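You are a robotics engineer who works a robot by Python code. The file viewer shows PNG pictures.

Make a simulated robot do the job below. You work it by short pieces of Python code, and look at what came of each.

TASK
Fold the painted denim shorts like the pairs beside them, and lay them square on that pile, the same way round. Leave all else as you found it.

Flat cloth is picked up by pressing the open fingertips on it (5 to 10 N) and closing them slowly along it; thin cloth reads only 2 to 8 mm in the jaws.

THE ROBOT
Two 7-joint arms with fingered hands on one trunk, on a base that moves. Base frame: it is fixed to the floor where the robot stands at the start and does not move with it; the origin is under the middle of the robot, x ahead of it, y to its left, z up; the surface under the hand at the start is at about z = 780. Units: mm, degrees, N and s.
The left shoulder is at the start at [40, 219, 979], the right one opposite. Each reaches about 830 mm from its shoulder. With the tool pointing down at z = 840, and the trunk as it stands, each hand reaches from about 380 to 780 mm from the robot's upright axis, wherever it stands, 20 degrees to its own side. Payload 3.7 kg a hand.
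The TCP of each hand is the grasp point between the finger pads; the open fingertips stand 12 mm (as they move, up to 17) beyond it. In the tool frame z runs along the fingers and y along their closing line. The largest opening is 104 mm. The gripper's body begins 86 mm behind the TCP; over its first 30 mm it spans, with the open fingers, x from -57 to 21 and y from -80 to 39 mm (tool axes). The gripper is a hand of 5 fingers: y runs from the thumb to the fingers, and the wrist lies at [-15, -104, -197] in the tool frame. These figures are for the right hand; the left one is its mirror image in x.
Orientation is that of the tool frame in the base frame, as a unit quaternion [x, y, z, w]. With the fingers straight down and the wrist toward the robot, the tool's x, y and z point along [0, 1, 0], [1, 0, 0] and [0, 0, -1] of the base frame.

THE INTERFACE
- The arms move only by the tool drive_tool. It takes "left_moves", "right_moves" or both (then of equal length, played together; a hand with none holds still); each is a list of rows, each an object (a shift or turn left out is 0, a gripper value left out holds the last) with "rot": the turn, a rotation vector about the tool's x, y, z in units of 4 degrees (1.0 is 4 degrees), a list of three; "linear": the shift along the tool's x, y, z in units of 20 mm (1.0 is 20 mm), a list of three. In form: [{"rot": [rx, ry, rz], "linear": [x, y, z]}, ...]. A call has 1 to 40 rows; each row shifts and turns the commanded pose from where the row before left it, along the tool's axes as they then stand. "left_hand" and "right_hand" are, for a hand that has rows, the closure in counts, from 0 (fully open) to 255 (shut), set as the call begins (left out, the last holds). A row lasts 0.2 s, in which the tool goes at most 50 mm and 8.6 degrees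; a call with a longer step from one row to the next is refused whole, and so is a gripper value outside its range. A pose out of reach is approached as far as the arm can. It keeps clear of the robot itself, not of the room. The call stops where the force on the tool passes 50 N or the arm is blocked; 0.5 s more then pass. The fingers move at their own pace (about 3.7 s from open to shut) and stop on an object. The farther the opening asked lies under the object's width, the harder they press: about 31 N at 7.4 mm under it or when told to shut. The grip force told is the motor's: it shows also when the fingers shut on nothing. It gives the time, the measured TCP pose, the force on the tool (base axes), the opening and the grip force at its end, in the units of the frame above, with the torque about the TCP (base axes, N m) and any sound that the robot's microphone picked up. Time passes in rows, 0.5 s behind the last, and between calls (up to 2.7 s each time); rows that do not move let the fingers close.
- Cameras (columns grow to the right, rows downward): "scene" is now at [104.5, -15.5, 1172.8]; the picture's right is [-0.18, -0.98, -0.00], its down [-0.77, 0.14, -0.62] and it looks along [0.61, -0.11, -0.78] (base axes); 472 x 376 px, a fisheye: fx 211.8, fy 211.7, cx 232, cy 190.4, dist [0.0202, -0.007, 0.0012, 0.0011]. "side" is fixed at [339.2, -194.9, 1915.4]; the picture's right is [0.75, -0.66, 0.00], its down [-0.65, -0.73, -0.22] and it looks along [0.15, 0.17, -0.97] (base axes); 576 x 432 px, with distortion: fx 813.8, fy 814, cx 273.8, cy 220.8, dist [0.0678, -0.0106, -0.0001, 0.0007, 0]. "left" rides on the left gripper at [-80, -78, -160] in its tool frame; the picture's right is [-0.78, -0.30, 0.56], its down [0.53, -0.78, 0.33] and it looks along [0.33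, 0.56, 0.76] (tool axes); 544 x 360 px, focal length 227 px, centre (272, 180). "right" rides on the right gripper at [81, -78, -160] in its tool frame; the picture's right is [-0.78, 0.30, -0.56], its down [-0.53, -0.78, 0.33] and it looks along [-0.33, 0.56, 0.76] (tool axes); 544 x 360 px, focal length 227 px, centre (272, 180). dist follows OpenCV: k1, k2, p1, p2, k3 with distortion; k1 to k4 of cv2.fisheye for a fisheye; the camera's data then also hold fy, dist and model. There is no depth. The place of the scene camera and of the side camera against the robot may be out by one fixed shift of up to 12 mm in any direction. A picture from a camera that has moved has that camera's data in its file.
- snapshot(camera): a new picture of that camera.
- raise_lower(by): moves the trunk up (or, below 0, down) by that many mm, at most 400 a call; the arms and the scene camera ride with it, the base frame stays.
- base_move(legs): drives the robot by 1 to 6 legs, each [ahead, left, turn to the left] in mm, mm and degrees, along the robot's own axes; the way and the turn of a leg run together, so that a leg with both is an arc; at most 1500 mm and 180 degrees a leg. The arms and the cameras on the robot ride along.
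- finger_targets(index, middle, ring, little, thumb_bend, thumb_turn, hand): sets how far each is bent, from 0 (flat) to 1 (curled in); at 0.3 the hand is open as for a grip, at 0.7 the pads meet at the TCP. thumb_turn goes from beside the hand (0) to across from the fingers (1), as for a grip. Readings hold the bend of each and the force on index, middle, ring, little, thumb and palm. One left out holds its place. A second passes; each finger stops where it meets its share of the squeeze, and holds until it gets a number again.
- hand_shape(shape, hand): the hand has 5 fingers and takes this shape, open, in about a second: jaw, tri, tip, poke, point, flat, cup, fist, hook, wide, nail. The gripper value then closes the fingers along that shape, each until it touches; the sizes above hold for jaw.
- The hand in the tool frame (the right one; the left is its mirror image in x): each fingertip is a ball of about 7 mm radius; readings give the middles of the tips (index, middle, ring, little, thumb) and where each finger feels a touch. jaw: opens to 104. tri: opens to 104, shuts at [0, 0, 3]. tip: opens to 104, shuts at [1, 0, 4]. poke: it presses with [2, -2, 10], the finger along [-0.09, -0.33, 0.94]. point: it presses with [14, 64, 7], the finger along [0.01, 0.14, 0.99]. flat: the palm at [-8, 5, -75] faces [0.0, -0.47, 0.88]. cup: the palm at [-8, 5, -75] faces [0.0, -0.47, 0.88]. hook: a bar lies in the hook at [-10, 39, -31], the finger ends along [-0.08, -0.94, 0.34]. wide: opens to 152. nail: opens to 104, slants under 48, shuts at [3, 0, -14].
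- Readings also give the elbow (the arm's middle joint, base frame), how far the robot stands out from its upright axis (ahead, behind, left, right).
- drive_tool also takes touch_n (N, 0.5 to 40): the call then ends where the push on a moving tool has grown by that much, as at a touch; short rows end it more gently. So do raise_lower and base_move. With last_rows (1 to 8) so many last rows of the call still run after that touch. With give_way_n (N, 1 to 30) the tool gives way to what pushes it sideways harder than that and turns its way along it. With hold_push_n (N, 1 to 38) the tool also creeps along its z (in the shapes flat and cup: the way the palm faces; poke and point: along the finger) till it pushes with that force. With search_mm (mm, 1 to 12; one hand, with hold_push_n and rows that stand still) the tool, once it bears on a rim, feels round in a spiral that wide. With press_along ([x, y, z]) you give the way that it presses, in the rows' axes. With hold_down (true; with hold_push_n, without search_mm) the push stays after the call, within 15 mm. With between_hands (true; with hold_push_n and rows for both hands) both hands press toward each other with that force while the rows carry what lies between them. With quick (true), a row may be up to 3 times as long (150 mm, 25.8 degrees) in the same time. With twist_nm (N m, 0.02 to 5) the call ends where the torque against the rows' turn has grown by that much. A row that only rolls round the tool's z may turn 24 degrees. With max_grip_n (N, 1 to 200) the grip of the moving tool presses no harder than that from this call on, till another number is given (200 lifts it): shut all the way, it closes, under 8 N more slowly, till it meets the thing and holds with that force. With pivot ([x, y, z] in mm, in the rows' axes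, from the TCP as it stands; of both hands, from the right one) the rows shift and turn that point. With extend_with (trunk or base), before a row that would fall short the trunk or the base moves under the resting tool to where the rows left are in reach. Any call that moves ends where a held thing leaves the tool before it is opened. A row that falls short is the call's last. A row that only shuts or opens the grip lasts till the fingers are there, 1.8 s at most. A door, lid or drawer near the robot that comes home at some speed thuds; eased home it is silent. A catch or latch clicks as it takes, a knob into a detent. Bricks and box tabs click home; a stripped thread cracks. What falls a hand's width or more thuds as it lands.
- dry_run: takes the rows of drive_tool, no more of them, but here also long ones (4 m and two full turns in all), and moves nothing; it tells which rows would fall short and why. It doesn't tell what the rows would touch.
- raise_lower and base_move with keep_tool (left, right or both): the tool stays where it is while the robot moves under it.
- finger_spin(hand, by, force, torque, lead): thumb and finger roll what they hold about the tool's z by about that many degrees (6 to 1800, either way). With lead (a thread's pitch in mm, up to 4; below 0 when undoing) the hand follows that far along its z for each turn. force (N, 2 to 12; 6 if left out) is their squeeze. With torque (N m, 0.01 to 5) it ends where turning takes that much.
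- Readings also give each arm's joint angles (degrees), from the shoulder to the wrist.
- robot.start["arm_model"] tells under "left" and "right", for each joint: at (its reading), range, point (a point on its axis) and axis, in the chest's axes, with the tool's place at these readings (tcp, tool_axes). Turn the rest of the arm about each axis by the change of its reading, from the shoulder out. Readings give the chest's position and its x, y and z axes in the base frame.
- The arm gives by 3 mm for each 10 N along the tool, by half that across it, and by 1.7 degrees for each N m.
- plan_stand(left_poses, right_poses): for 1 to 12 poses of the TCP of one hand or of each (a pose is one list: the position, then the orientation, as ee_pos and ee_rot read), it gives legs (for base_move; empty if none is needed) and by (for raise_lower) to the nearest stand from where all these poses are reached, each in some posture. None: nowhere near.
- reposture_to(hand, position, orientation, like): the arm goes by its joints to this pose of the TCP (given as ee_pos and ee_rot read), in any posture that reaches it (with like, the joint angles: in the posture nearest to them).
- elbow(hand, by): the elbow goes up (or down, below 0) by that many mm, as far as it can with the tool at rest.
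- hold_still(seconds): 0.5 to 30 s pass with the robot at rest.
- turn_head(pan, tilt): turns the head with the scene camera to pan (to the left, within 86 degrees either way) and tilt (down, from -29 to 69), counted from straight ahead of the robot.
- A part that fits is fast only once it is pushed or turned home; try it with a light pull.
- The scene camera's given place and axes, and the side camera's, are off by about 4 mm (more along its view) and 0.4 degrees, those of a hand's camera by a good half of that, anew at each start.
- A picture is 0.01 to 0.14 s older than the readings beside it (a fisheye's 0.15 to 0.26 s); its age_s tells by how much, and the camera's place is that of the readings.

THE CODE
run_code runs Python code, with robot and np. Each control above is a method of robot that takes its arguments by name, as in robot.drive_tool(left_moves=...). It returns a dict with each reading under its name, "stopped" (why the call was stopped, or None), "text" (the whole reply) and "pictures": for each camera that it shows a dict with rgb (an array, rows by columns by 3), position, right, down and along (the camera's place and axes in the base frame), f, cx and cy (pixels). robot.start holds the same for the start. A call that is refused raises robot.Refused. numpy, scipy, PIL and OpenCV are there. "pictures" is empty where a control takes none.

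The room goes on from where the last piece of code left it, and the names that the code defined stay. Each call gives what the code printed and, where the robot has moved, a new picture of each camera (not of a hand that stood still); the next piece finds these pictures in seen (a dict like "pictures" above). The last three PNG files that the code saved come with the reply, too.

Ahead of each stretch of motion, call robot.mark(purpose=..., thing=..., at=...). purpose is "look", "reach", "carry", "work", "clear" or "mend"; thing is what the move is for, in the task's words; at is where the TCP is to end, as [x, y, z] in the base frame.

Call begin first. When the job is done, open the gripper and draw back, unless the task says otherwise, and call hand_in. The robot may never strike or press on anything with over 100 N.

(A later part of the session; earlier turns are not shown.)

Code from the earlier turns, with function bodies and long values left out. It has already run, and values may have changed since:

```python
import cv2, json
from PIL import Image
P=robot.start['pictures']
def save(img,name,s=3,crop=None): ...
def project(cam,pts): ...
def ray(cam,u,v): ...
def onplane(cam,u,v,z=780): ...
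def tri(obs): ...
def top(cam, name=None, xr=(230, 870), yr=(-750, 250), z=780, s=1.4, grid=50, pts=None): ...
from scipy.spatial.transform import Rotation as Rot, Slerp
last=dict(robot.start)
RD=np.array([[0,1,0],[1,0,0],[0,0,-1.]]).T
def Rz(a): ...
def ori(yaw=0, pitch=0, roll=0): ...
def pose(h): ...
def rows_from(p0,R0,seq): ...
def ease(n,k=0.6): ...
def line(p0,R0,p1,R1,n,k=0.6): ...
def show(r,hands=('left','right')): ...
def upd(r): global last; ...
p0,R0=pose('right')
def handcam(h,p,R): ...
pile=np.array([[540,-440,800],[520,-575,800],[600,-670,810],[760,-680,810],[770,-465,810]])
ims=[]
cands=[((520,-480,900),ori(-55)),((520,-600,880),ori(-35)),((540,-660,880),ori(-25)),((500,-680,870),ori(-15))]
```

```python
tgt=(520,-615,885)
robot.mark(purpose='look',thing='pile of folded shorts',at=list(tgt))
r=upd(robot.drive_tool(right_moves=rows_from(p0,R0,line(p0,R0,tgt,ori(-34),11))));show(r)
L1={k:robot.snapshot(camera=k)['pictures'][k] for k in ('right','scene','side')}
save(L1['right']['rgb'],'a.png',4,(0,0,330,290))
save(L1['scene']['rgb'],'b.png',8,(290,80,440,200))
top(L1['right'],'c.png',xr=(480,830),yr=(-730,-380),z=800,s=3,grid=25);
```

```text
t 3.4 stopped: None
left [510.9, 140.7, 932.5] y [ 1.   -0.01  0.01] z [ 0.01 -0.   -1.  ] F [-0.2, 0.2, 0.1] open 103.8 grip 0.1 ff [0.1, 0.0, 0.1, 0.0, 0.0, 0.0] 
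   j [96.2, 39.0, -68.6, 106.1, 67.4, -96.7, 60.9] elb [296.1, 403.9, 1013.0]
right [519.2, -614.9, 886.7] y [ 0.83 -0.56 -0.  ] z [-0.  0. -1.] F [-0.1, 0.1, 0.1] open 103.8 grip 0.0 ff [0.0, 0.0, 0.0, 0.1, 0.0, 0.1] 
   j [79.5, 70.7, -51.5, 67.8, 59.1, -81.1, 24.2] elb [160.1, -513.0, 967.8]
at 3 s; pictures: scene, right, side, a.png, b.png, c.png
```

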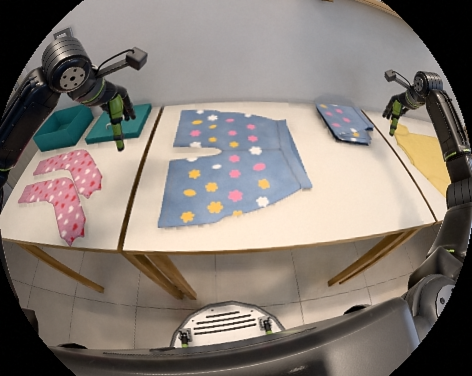

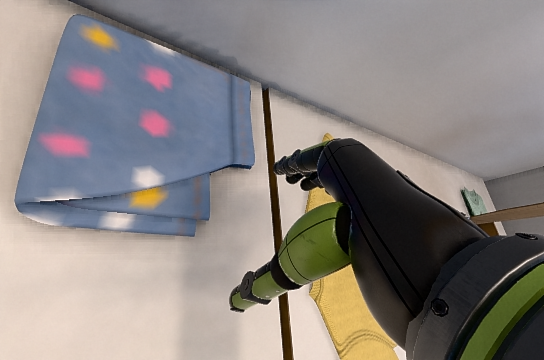

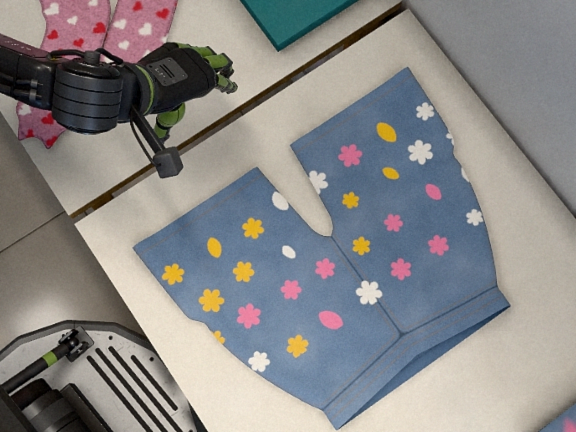

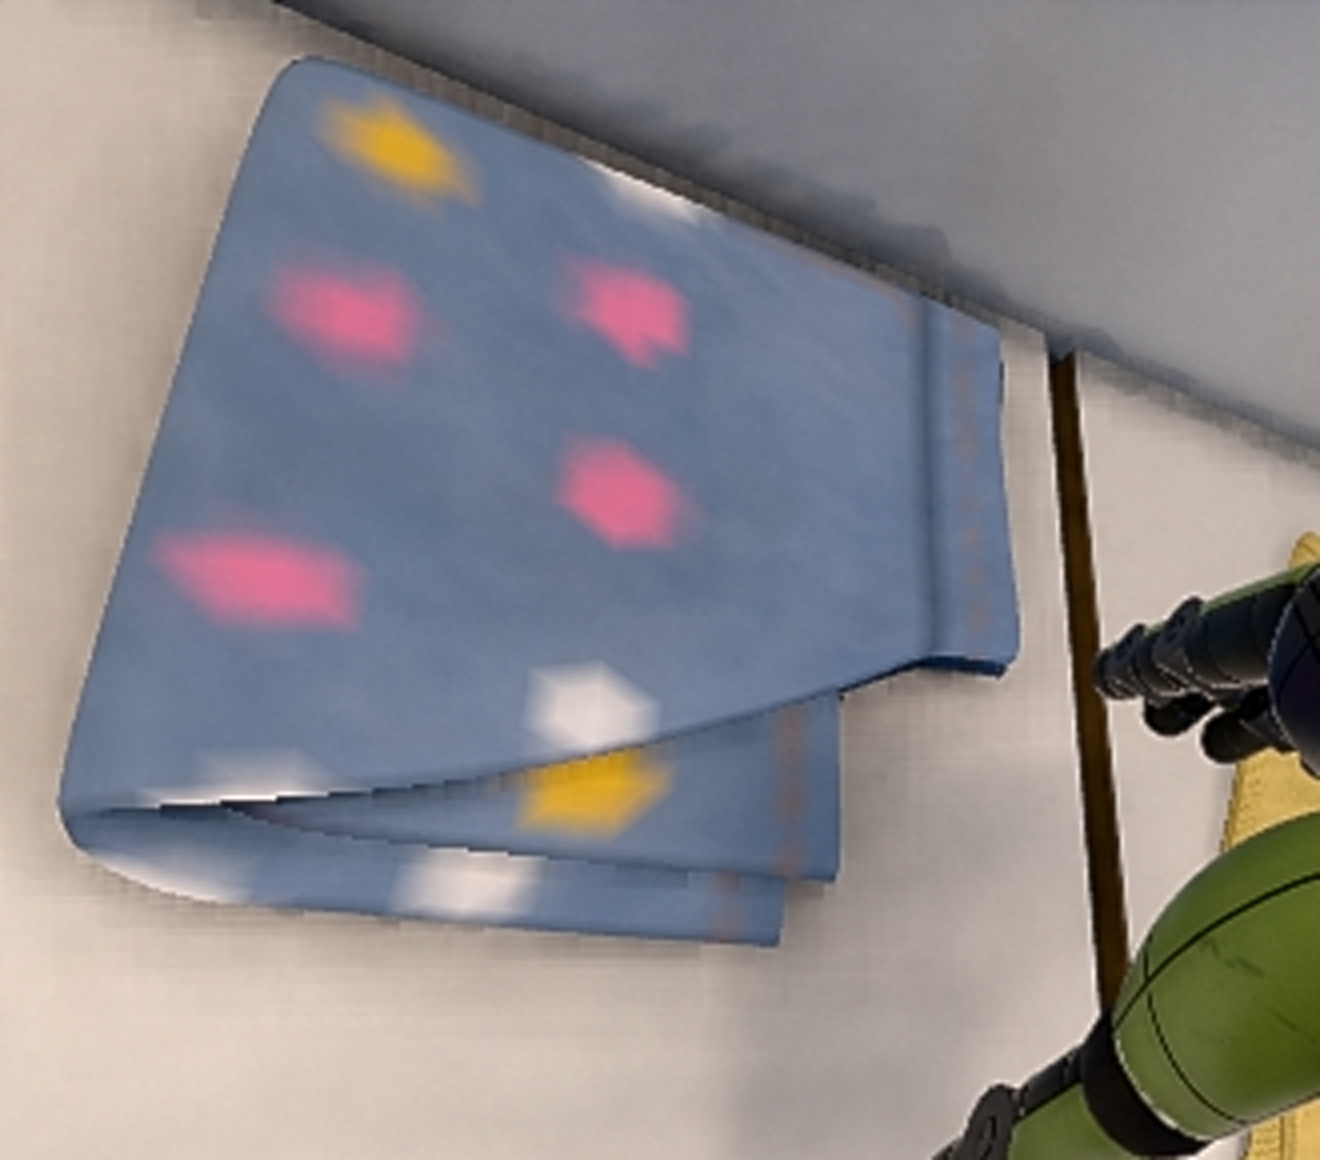

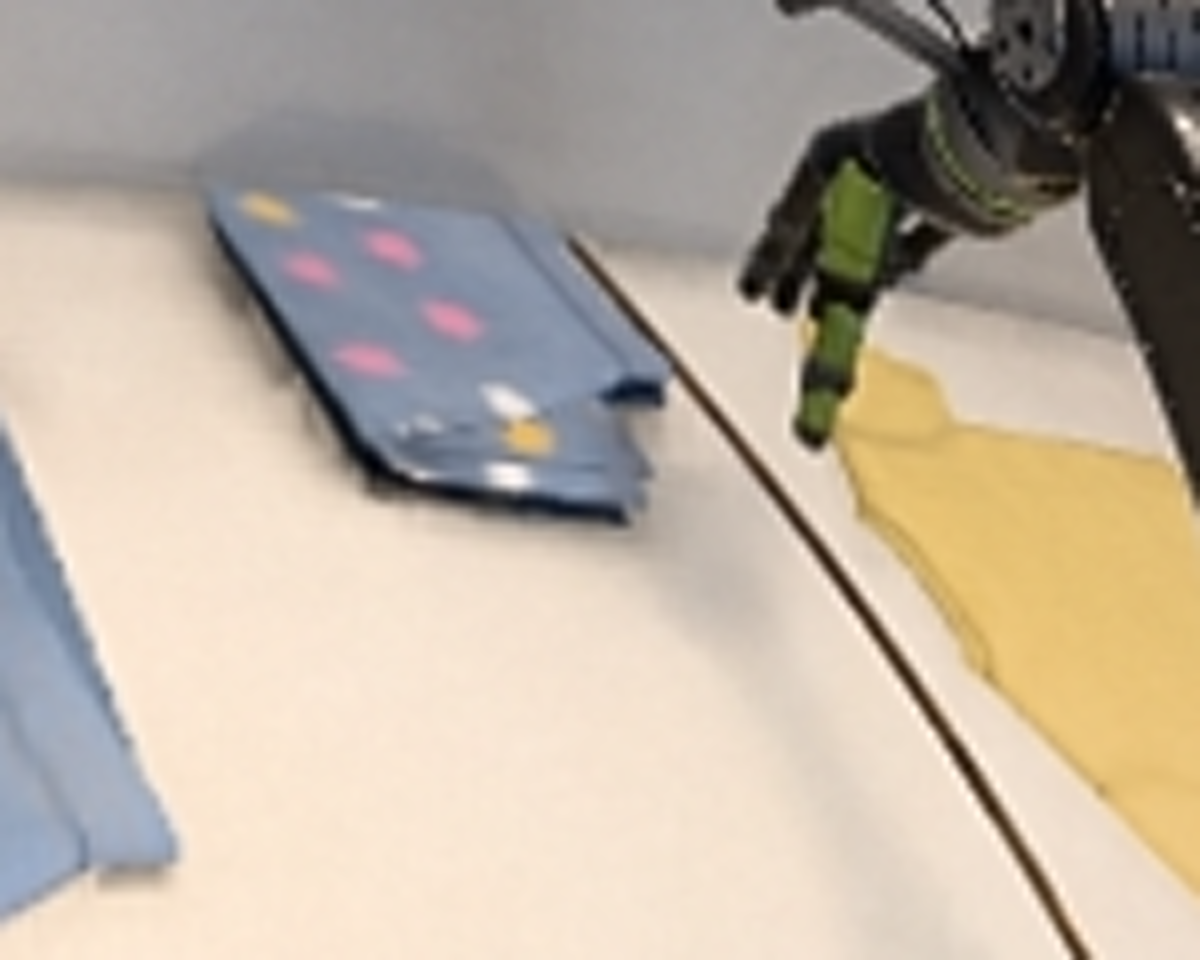

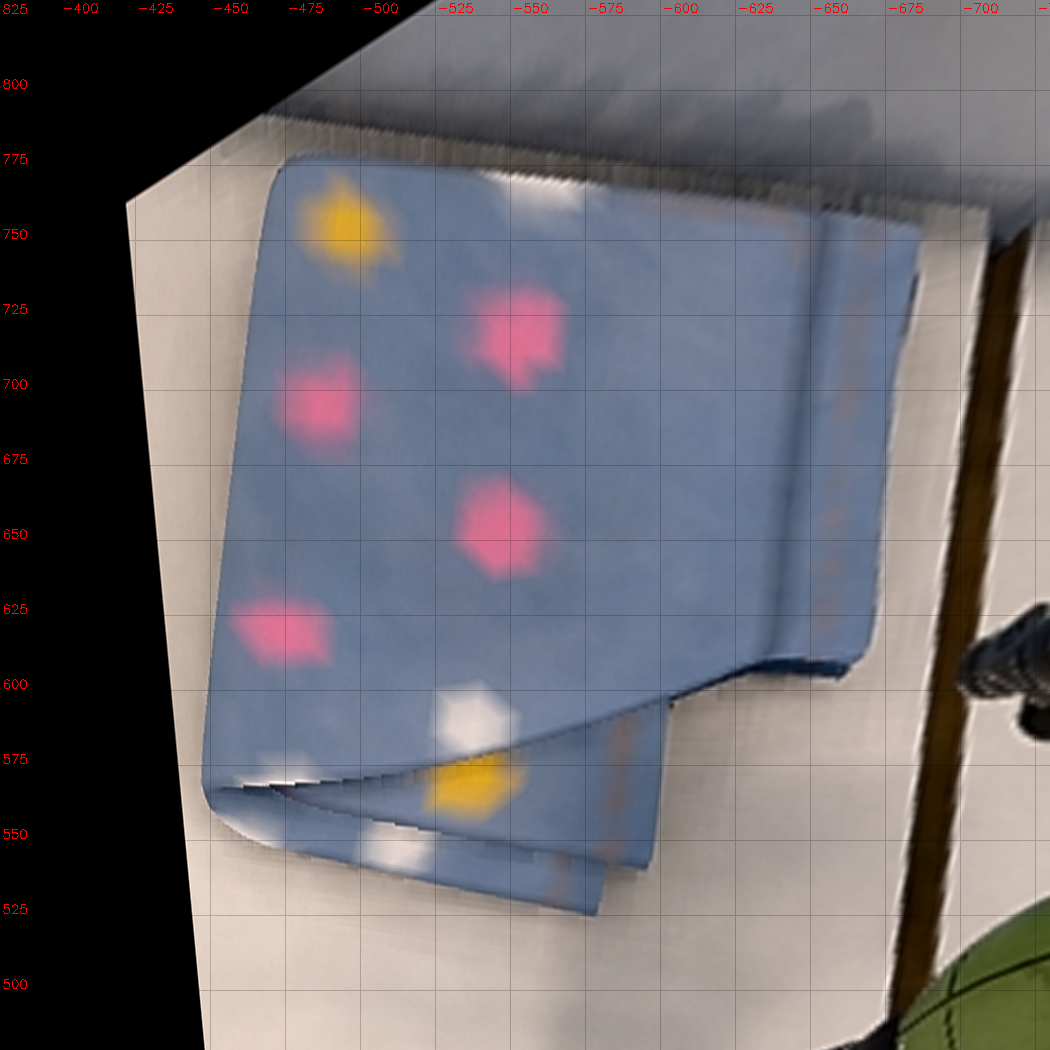

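```python
from scipy.optimize import least_squares
def blobs(cam,xr=(320,830),yr=(-310,110),z=783,s=2):
    im=top(cam,None,xr,yr,z,s,grid=0).astype(int)
    R,G,B=im[...,0],im[...,1],im[...,2]
    out=[]
    for nm,m in (('y',(R-B>80)&(G-B>50)),('p',(R-G>55)&(B>G))):
        n,lab,st,ce=cv2.connectedComponentsWithStats(m.astype(np.uint8))
        for i in range(1,n):
            if st[i,4]>800:
                mm=cv2.dilate((lab==i).astype(np.uint8),np.ones((9,9)))>0
                if (im[mm].sum(1)<20).any(): continue
                p=np.array([xr[1]-ce[i,1]/s,yr[1]-ce[i,0]/s,z]);out.append((nm,p,project(cam,p),st[i,4]/s/s))
    return out
cams={'side':L1['side'],'scene':L1['scene'],'right':P['right'],'left':P['left']}
B={k:blobs(c) for k,c in cams.items()}
ref=[b for b in B['side'] if b[3]>300]
obs=[]
for k in cams:
    d=[]
    for b in B[k]:
        j=np.argmin([np.linalg.norm(b[1]-q[1]) for q in ref])
        if np.linalg.norm(b[1]-ref[j][1])<20 and ref[j][0]==b[0]: obs.append((k,j,b[2]));d.append(b[1]-ref[j][1])
    print(k,len(d),np.mean(d,0).round(1),np.std(d,0).round(1))
names=list(cams)
def adj(c,x):
    c=dict(c);T=Rot.from_rotvec(x[3:6],degrees=True).as_matrix()
    c['position']=np.asarray(c['position'])+x[:3]
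    for a in('right','down','along'): c[a]=T@np.asarray(c[a])
    return c
sig={'side':(8,.4),'scene':(8,.4),'right':(3.5,.35),'left':(3.5,.35)}
def res(x):
    o=[];cs={k:adj(cams[k],x[6*i:6*i+6]) for i,k in enumerate(names)}
    z=x[24];pts=x[25:].reshape(-1,2)
    for k,j,uv in obs: o+=list((project(cs[k],[*pts[j],z])-uv)/0.4)
    for i,k in enumerate(names): o+=list(x[6*i:6*i+3]/sig[k][0])+list(x[6*i+3:6*i+6]/sig[k][1])
    o.append((z-783)/5)
    return np.array(o)
x0=np.r_[np.zeros(24),783,np.array([b[1][:2] for b in ref]).ravel()]
S=least_squares(res,x0);print('rms',np.sqrt(np.mean(S.fun**2)),'z',S.x[24])
CAL={k:S.x[6*i:6*i+6] for i,k in enumerate(names)}
for k in CAL: print(k,CAL[k].round(2))
ZC=S.x[24]
side=adj(L1['side'],CAL['side']);scene=adj(L1['scene'],CAL['scene'])
top(side,'a.png',xr=(290,890),yr=(-350,150),z=ZC,s=2,grid=25)
# pile heights
rc=L1['right']
for nm,a,b in [('yel',(395/4,150/4),(290+266/8,80+208/8)),('p1',(348/4,317/4),(290+311/8,80+270/8)),('p2',(262/4,582/4),(290+367/8,80+360/8)),('p3',(632/4,310/4),(290+393/8,80+249/8)),('p4',(620/4,495/4),(290+454/8,80+321/8)),('w',(590/4,712/4),(290+507/8,80+402/8)),('yel2',(595/4,785/4),(290+528/8,80+437/8)),('hem',(779/4,944/4),(290+632/8,80+508/8)),('waist',(1018/4,655/4),(290+668/8,80+378/8))]:
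    print(nm,tri([(rc,a[0]-.375,a[1]-.375),(scene,b[0]-.44,b[1]-.44)]))
save(P['left']['rgb'],'b.png',2);save(L1['right']['rgb'],'c.png',2)
```

```text
side 18 [0. 0. 0.] [0. 0. 0.]
scene 17 [-0.1  3.2  0. ] [0.7 0.5 0. ]
right 10 [ 5.7 -5.   0. ] [0.5 0.4 0. ]
left 8 [  6.4 -12.2   0. ] [2.1 1.4 0. ]
rms 0.26688511335194626 z 785.2392575866628
side [-0.01 -3.41 -0.18 -0.09 -0.17 -0.13]
scene [ 2.75 -5.78  3.18 -0.24  0.02 -0.2 ]
right [-1.8  -0.79  1.77 -0.09  0.01  0.17]
left [ 1.28  2.54 -3.45  0.15  0.12  0.09]
yel (array([ 741.17493623, -494.96852852,  812.79160205]), [0.787635685106128, 0.7876356851063365])
p1 (array([ 684.41320101, -487.20788816,  813.0648239 ]), [0.24446271510732737, 0.2444627151073663])
p2 (array([ 613.1558542 , -475.02280551,  812.09593636]), [0.3111706808943991, 0.31117068089427263])
p3 (array([ 707.31318818, -550.27151734,  812.30174863]), [0.5214572438581768, 0.5214572438580739])
p4 (array([ 644.94266693, -544.9577772 ,  812.46773256]), [1.0739580946699645, 1.0739580946700058])
w (array([ 585.16418351, -536.1008623 ,  809.8356578 ]), [0.4615945274468162, 0.46159452744682655])
yel2 (array([ 567.65053421, -537.68123855,  804.46303378]), [1.0947823448261043, 1.09478234482602])
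hem (array([ 527.03960526, -579.24065216,  794.96301032]), [1.7562027481756688, 1.756202748175573])
waist (array([ 610.49356106, -665.91848943,  804.36569135]), [0.07187637589477336, 0.07187637589457092])
at 3 s; pictures: a.png, b.png, c.png
```

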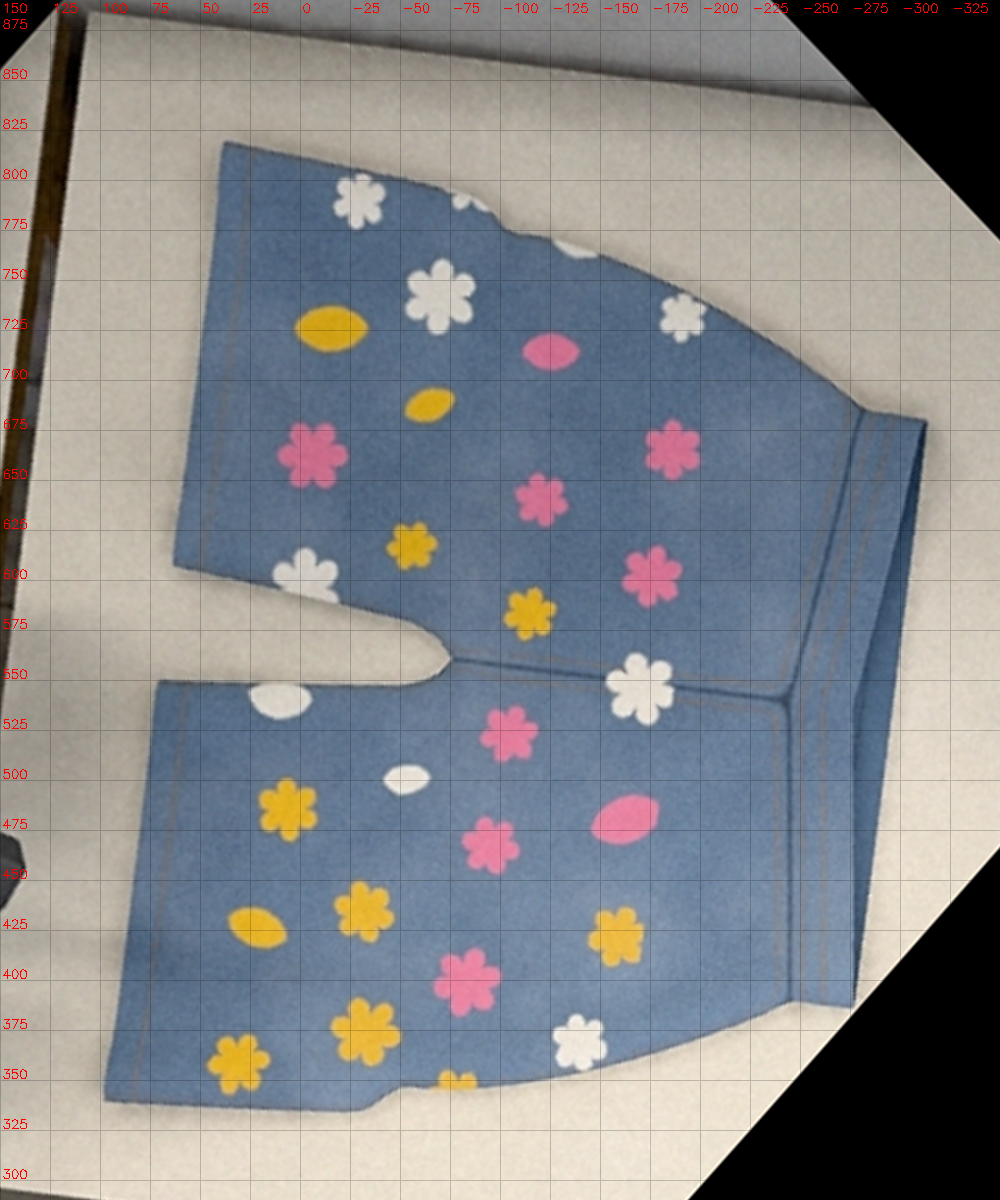

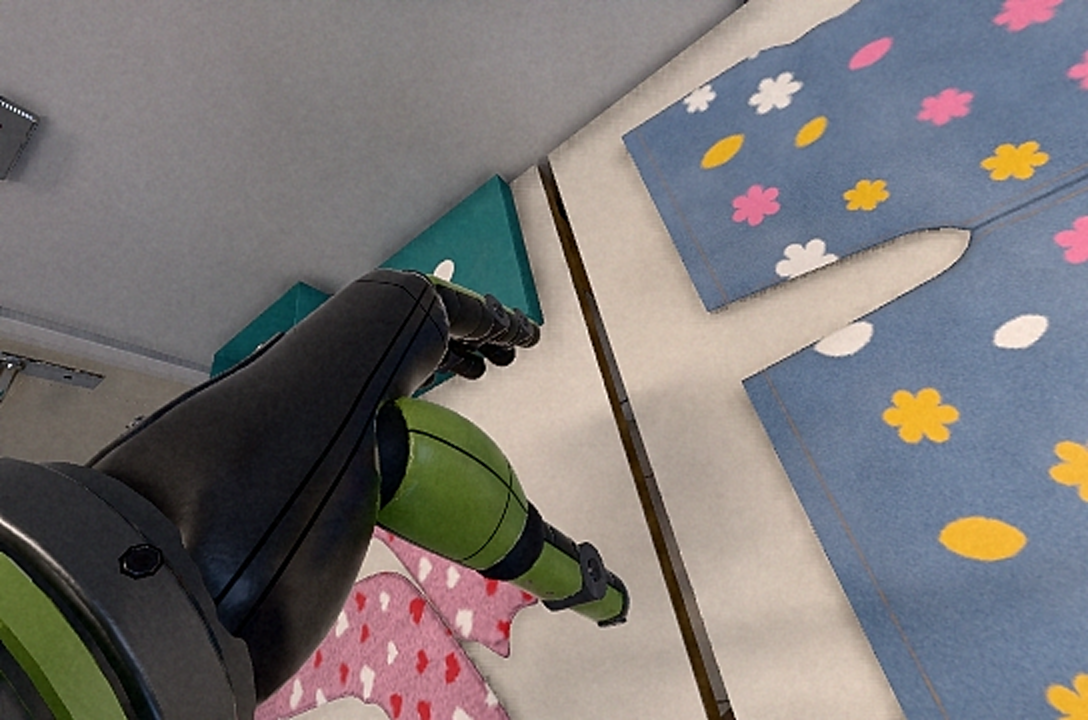

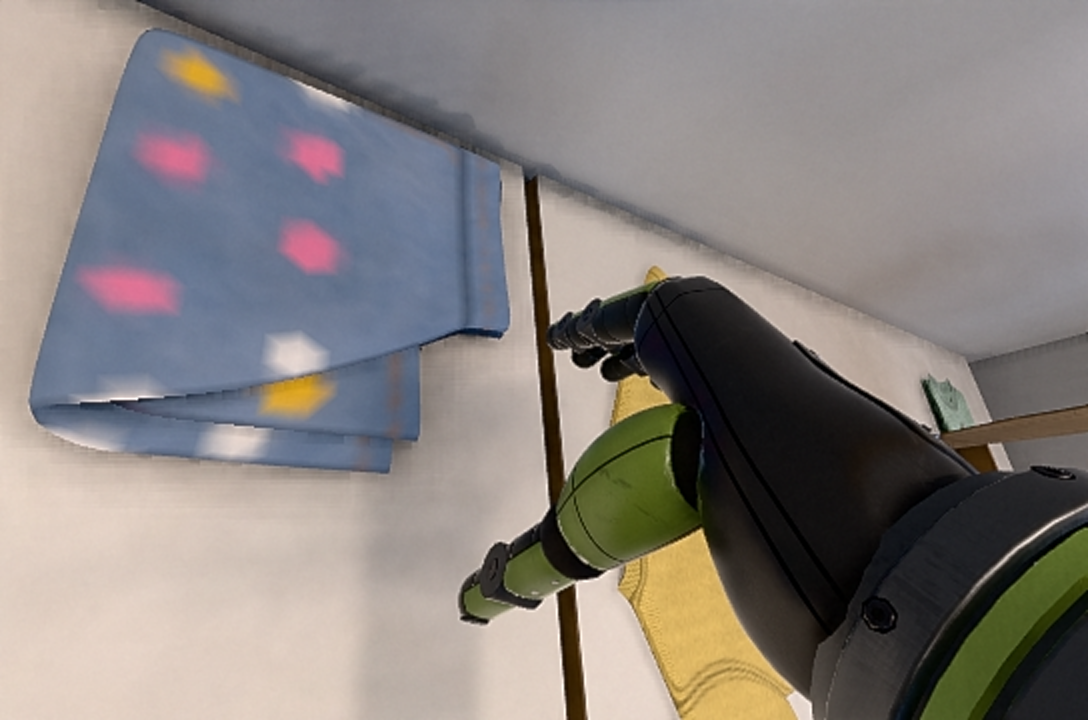

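```python
YAW=-7.1
U=Rz(YAW)@np.array([0,-1,0.]);V=Rz(YAW)@np.array([1,0,0.]);O=np.array([579.5,68.5,0])
def S_(a,v,z): return O+a*U+v*V+np.array([0,0,z])
def bez(pts,n,k=0.6):
    pts=np.array(pts,float);tt=np.linspace(0,1,400)
    from math import comb
    m=len(pts)-1
    C=sum(comb(m,i)*((1-tt)**(m-i)*tt**i)[:,None]*pts[i] for i in range(m+1))
    s=np.r_[0,np.cumsum(np.linalg.norm(np.diff(C,axis=0),axis=1))];s/=s[-1]
    return np.stack([np.interp(ease(n,k),s,C[:,j]) for j in range(3)],1)
def curve(h,ctrl,R1,n,k=0.6,start=None):
    p0,R0=start or pose(h)
    ps=bez([p0]+list(ctrl),n,k);s=Slerp([0,1],Rot.from_matrix([R0,R1]))
    return [(p,s(min(t,1)).as_matrix()) for p,t in zip(ps,ease(n,k))]
def mk(h,seq): return rows_from(*pose(h),seq)
Rg=ori(YAW)
gl=S_(32,190,822);gr=S_(336,103,822)
sl=curve('left',[gl+[-30,20,90],gl],Rg,13);sr=curve('right',[gr+[-20,-60,80],gr],Rg,13)
def arc(a,R0,R1,H,z0,z1,n):
    t=ease(n,0.5);th=np.pi*t
    return [(S_(a,(R0+(R1-R0)*s)*np.cos(q),z0+(z1-z0)*s+H*np.sin(q)),Rg) for s,q in zip(t,th)]
tl=sl+[(S_(32,190,792),Rg)]+arc(32,164,146,150,795,810,16);tr=sr+[(S_(336,103,792),Rg)]+arc(336,81,63,70,795,810,16)
print(robot.dry_run(left_moves=mk('left',tl),right_moves=mk('right',tr))['text'])
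lc=adj(P['left'],CAL['left'])
for uv in [(0,325/2),(100/2,350/2),(205/2,380/2)]:
    p=onplane(lc,*uv,0);print('skirting foot',p.round(),'v',round((p-O)@V))
for uv in [(550/2,157/2),(745/2,3/2)]:
    p=onplane(lc,*uv,780);print('table edge',p.round(),'v',round((p-O)@V))
for uv in [(70/1,0),(525/2,177/2),(965/2,358/2)]:
    p=onplane(rc,*uv,780);print('table edge',p.round(),'v',round((p-O)@V))
save(P['left']['rgb'],'a.png',8,(0,130,130,230))
top(rc,'c.png',xr=(480,830),yr=(-730,-380),z=812,s=3,grid=25);
```

```text
left hand would fall short: row 10, 11, 12, 13 (row 10: the arm is stretched; short by 11.0 mm and 0.0 degrees; another posture of the arm reaches the last pose; with extend_with the robot looks for a place from which the rows are in reach)
left fingertips at the last pose, as now bent (base frame): [[486.0, 42.0, 808.0], [489.0, 59.0, 807.0], [493.0, 76.0, 811.0], [491.0, 91.0, 830.0], [371.0, 63.0, 809.0]]
right fingertips at the last pose, as now bent (base frame): [[534.0, -258.0, 806.0], [533.0, -275.0, 805.0], [531.0, -292.0, 809.0], [527.0, -306.0, 828.0], [417.0, -249.0, 807.0]]
skirting foot [16822. 20598.     0.] v 13580
skirting foot [5005. 5763.    0.] v 3688
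skirting foot [2705. 2914.    0.] v 1758
table edge [881. 106. 780.] v 295
table edge [ 861. -114.  780.] v 302
table edge [ 817. -467.  780.] v 302
table edge [ 770. -728.  780.] v 287
table edge [  615. -1959.   780.] v 285
at 3 s; pictures: scene, side, a.png, c.png
```

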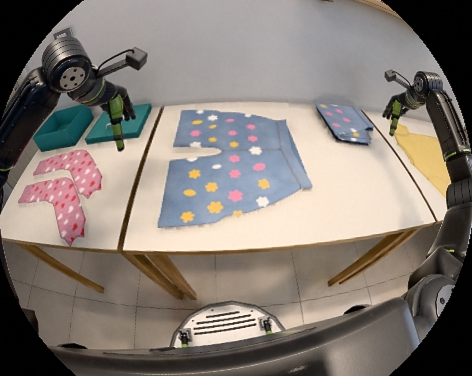

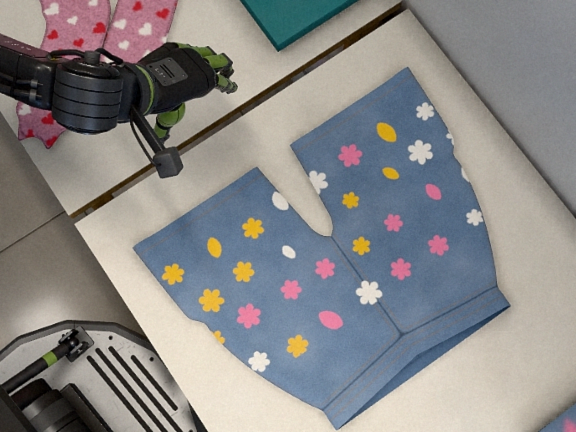

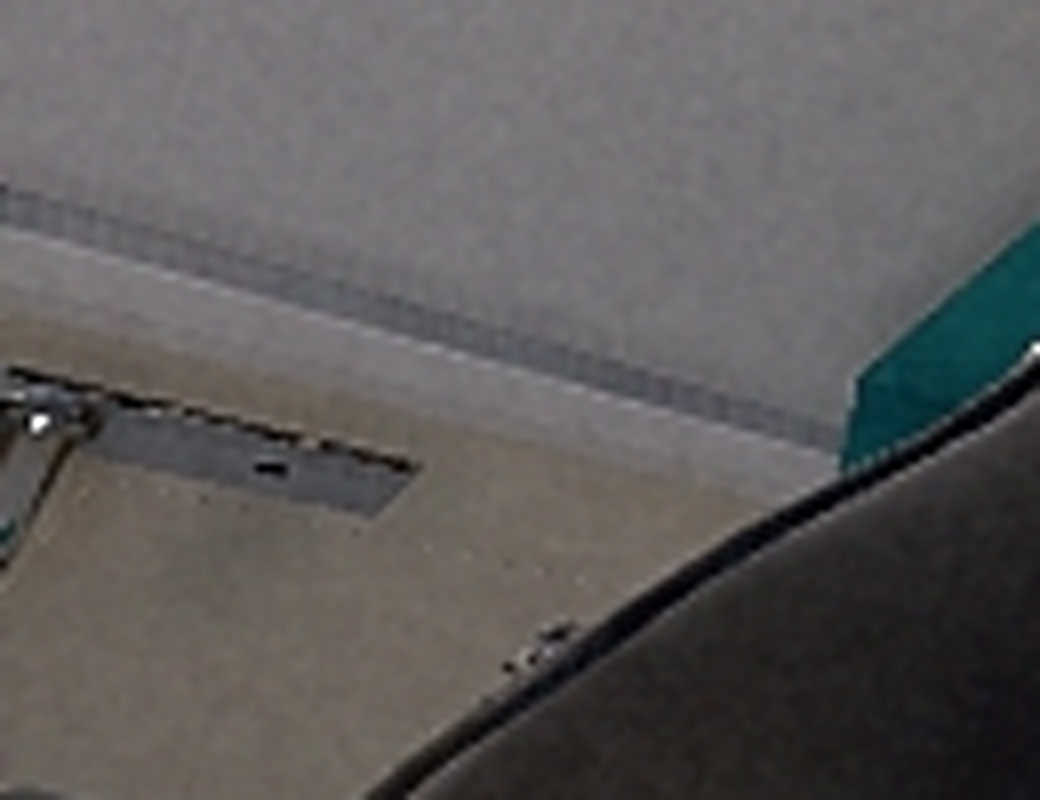

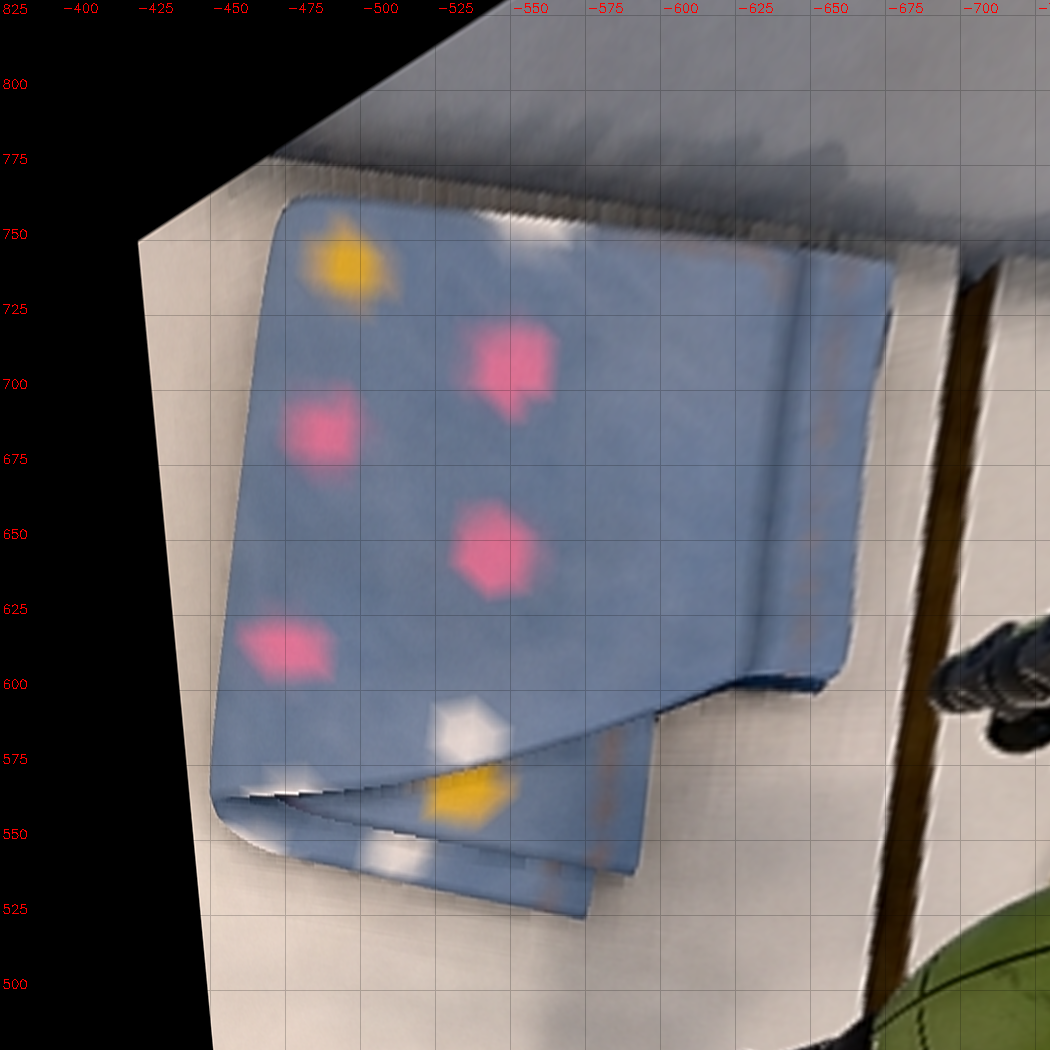

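```python
for nm,uv in [('leg1',(545/3,897/3)),('leg2',(587/3,897/3)),('legR',(988/3,857/3)),('legR2',(1022/3,852/3))]:
    print(nm,onplane(scene,*uv,0).round())
for nm,a,b in [('hole1',(222/2,675/2),(637/3,932/3)),('hole2',(303/2,718/2),(757/3,928/3))]:
    print(nm,tri([(side,*a),(scene,*b)]))
for uv in [(700/3,905/3),(600/3,922/3),(545/3,970/3),(515/3,1030/3),(800/3,930/3),(850/3,985/3)]:
    print('base rim',onplane(scene,*uv,200).round(),onplane(scene,*uv,300).round())
AM=robot.start['arm_model']
def fk(h,q):
    m=AM[h];T=np.eye(4);pts=[]
    for i in range(7):
        a=np.array(m['axis'][i]);a/=np.linalg.norm(a);p=np.array(m['point'][i])
        pts.append(T[:3,:3]@p+T[:3,3])
        R=Rot.from_rotvec(a*np.radians(q[i]-m['at'][i])).as_matrix()
        A=np.eye(4);A[:3,:3]=R;A[:3,3]=p-R@p;T=T@A
    return T[:3,:3]@np.array(m['tcp'])+T[:3,3],T[:3,:3]@np.array(m['tool_axes']).T,np.array(pts)
p,R,pts=fk('right',last['right_joint angles']);print(p+last['chest position'],R.round(2),last['chest position'])
print(robot.plan_stand(left_poses=[[*S_(32,v,z),*Rot.from_matrix(Rg).as_quat()] for v,z in((190,850),(190,790),(0,950),(-160,800))],right_poses=[[*S_(336,v,z),*Rot.from_matrix(Rg).as_quat()] for v,z in((103,850),(103,790),(-80,800))]))
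save(L1['side']['rgb'],'a.png',4,(0,280,240,432))
```

```text
leg1 [336. 210.   0.]
leg2 [327. 133.   0.]
legR [ 234. -623.    0.]
legR2 [ 221. -699.    0.]
hole1 (array([201.09767915,  43.98130329, 527.49117156]), [28.575874932488254, 28.575874932488222])
hole2 (array([204.79124125, -51.60714647, 647.45145876]), [56.155096066070705, 56.15509606607063])
base rim [252. -57. 200.] [237. -54. 300.]
base rim [249.  93. 200.] [234.  81. 300.]
base rim [184. 183. 200.] [176. 162. 300.]
base rim [ 96. 239. 200.] [ 97. 212. 300.]
base rim [ 183. -194.  200.] [ 175. -176.  300.]
base rim [  82. -246.  200.] [  85. -223.  300.]
[ 518.26709206 -613.91384636  890.54096721] [[ 0.56  0.83  0.  ]
 [ 0.83 -0.56 -0.  ]
 [-0.    0.   -1.  ]] [1.3, -1.4, 977.4]
{'stopped': None, 'text': 'legs: [[150.0, -225.0, 0.0]]\nby: 200.0', 'legs': [[150.0, -225.0, 0.0]], 'by': 200.0, 'pictures': {}}
at 3 s; pictures: scene, side, a.png
```

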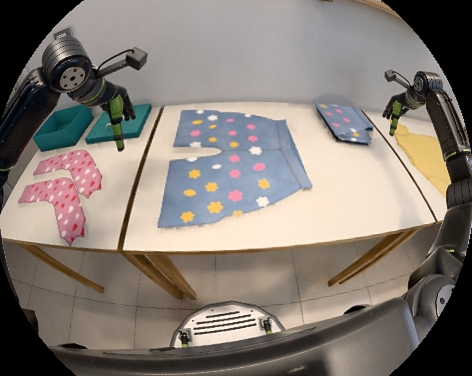

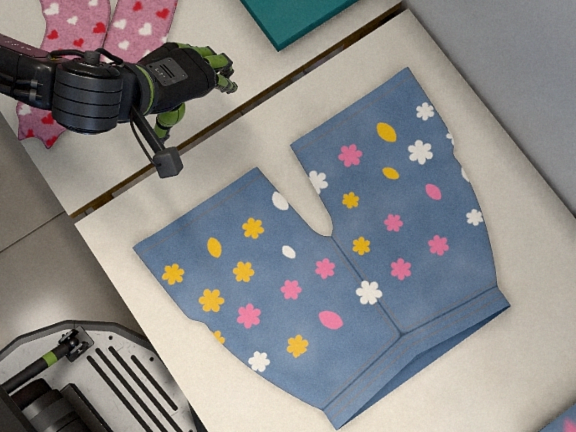

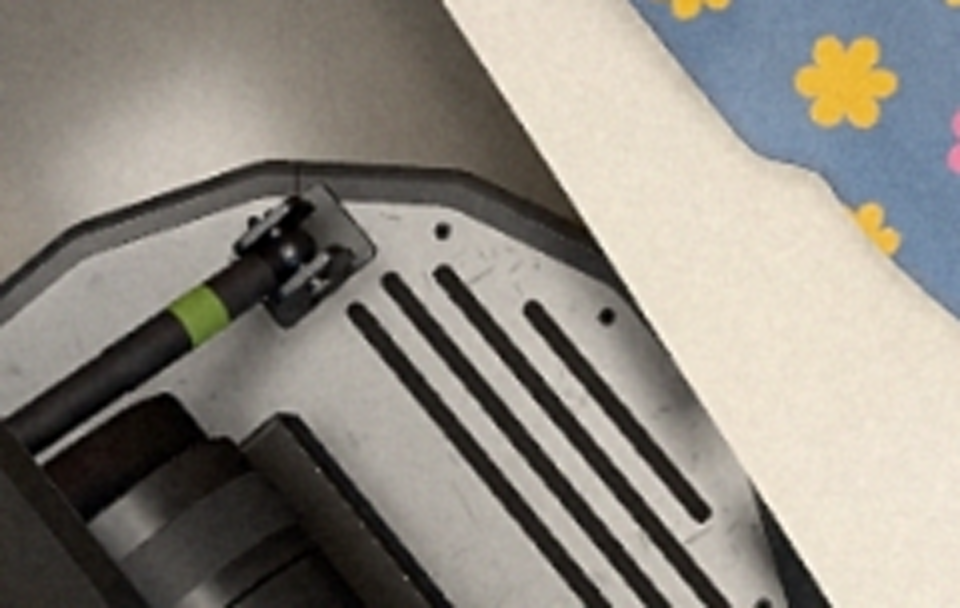

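```python
def virt(seq,dx,dy,dth,dz=0):
    # poses as they'd be relative to the present stand, if the base moved by dx,dy,dth (base frame)
    bx,by,bh=last['robot x, y, heading'];b=np.array([bx,by,0]);T=Rz(-dth)
    return [(b+T@(p-b-np.array([dx,dy,dz])),T@R) for p,R in seq]
for st in [(15,-15,-7),(25,-20,-7),(35,-20,0)]:
    tl=[(gl+[0,0,30],Rg),(gl,Rg),(S_(32,190,785),Rg)]+arc(32,164,165,160,795,805,16);tr=[(gr+[0,0,30],Rg),(gr,Rg),(S_(336,103,785),Rg)]+arc(336,81,80,75,795,805,16)
    print(st,robot.dry_run(left_moves=mk('left',virt(tl,*st)),right_moves=mk('right',virt(tr,*st)))['text'].split('\nleft fing')[0])
```

```text
(15, -15, -7) every row is in reach
(25, -20, -7) every row is in reach
(35, -20, 0) every row is in reach
at 3 s; pictures: scene, side
```

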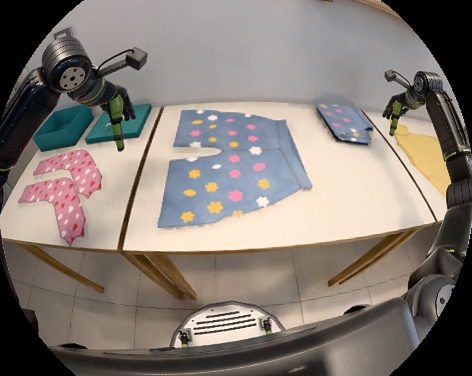

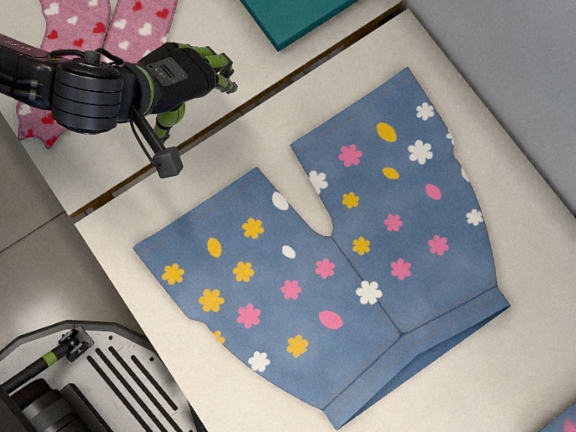

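```python
robot.mark(purpose='reach',thing='far leg of the painted denim shorts (hem and waistband corners)',at=[float(x) for x in gl.round()])
r=upd(robot.base_move(legs=[[22,-18,-7]]));show(r);print(r['robot x, y, heading'])
sl=curve('left',[gl+[-30,20,70],gl],Rg,14);sr=curve('right',[gr+[-30,-70,80],gr],Rg,14)
d=robot.dry_run(left_moves=mk('left',sl),right_moves=mk('right',sr))['text'];print(d)
if d.startswith('every'):
    r=upd(robot.drive_tool(left_moves=mk('left',sl),right_moves=mk('right',sr),left_hand=115,right_hand=125));show(r)
    print(r['left_fingertips'],r['right_fingertips'],r['chest position'])
```

```text
t 4.9 stopped: None
left [543.4, 58.0, 932.7] y [ 0.99 -0.13  0.01] z [ 0.01  0.   -1.  ] F [0.1, 0.0, -0.1] open 103.8 grip 0.0 ff [0.0, 0.0, 0.0, 0.0, 0.1, 0.0] 
   j [96.2, 39.0, -68.6, 106.1, 67.4, -96.7, 60.9] elb [362.9, 345.8, 1012.9]
right [460.2, -693.1, 886.8] y [ 0.76 -0.66 -0.  ] z [-0.  0. -1.] F [0.0, 0.2, 0.0] open 103.8 grip 0.2 ff [0.1, 0.1, 0.0, 0.0, 0.0, 0.1] 
   j [79.5, 70.7, -51.5, 67.8, 59.1, -81.1, 24.2] elb [115.9, -548.9, 968.1]
[18.4, -18.3, -6.8]
every row is in reach
left fingertips at the last pose, as now bent (base frame): [[820.0, 0.0, 820.0], [823.0, 17.0, 819.0], [827.0, 34.0, 823.0], [825.0, 49.0, 842.0], [705.0, 21.0, 821.0]]
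right fingertips at the last pose, as now bent (base frame): [[698.0, -279.0, 818.0], [697.0, -296.0, 817.0], [695.0, -313.0, 821.0], [691.0, -327.0, 840.0], [581.0, -270.0, 819.0]]
t 8.9 stopped: None
left [764.1, 13.7, 823.6] y [ 0.99 -0.13  0.  ] z [ 0.  0. -1.] F [0.2, -0.1, -0.1] open 56.3 grip 0.1 ff [0.0, 0.0, 0.1, 0.0, 0.1, 0.0] 
   j [89.6, 8.3, -73.6, 34.9, 59.8, -65.3, 27.4] elb [404.0, 181.1, 982.0]
right [639.6, -276.5, 821.0] y [ 0.99 -0.13  0.  ] z [ 0.  0. -1.] F [0.1, 0.0, 0.1] open 52.5 grip 0.1 ff [0.0, 0.0, 0.1, 0.0, 0.0, 0.0] 
   j [77.8, 30.2, -60.9, 77.3, 49.8, -80.7, 39.5] elb [291.2, -420.1, 928.0]
[[-6.0, 34.9, 3.8], [11.1, 36.2, 4.1], [27.2, 35.5, 0.0], [42.9, 38.2, -11.8], [0.4, -37.6, 3.3]] [[5.2, 33.9, 3.8], [-11.0, 33.3, 4.3], [-26.8, 34.0, -0.5], [-42.3, 35.6, -12.0], [0.0, -34.3, 3.2]] [22.3, -20.5, 978.4]
at 9 s; pictures: scene, right, left, side
```

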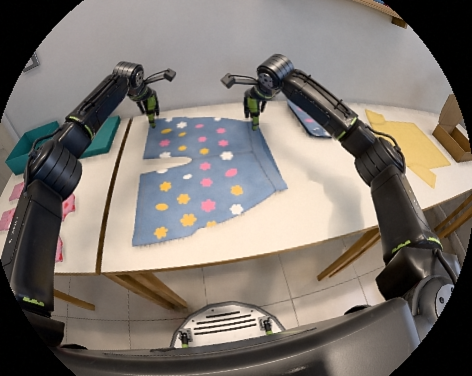

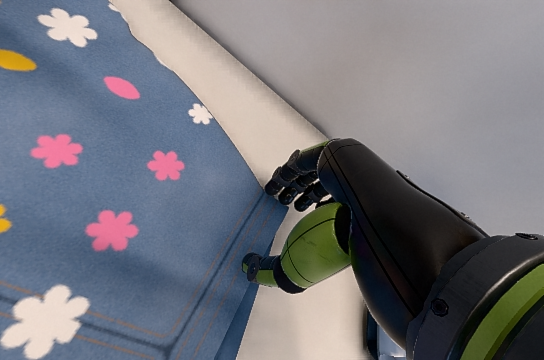

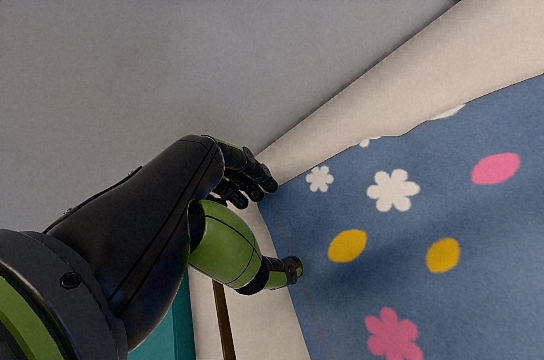

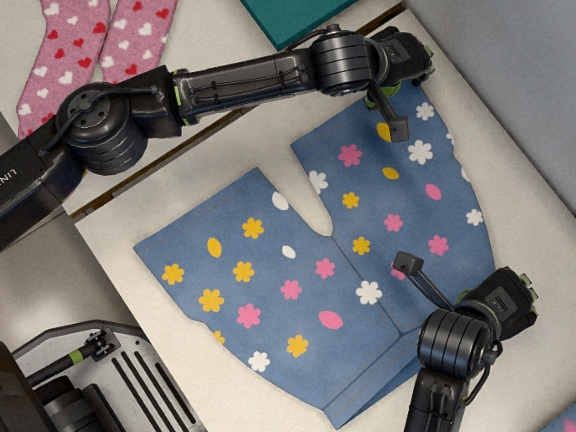

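```python
def tips(h):
    p,R=pose(h);return np.array([p+R@np.array(t) for t in last[h+'_fingertips']])
def cam(k,src=None):
    c=(src or seen)[k];return adj(c,CAL[k]) if k in('side',) else c
top(cam('left'),'a.png',xr=(640,880),yr=(-130,110),z=784,s=3.5,grid=25,pts=tips('left'))
top(cam('right'),'b.png',xr=(520,760),yr=(-380,-140),z=784,s=3.5,grid=25,pts=tips('right'))
for k in('left','right'):
    bb=blobs(seen[k],z=ZC,s=2);d=[]
    pts=S.x[25:].reshape(-1,2)
    for b in bb:
        j=np.argmin(np.linalg.norm(pts-b[1][:2],axis=1))
        if np.linalg.norm(pts[j]-b[1][:2])<20:d.append(b[1][:2]-pts[j])
    print(k,np.round(d,1))
```

```text
left [[-0.  -2.2]
 [-0.6 -5.5]]
right [[-0.2 -0.4]
 [ 0.   0.4]
 [ 0.5 -0.3]
 [ 0.8  0.5]]
at 9 s; pictures: a.png, b.png
```

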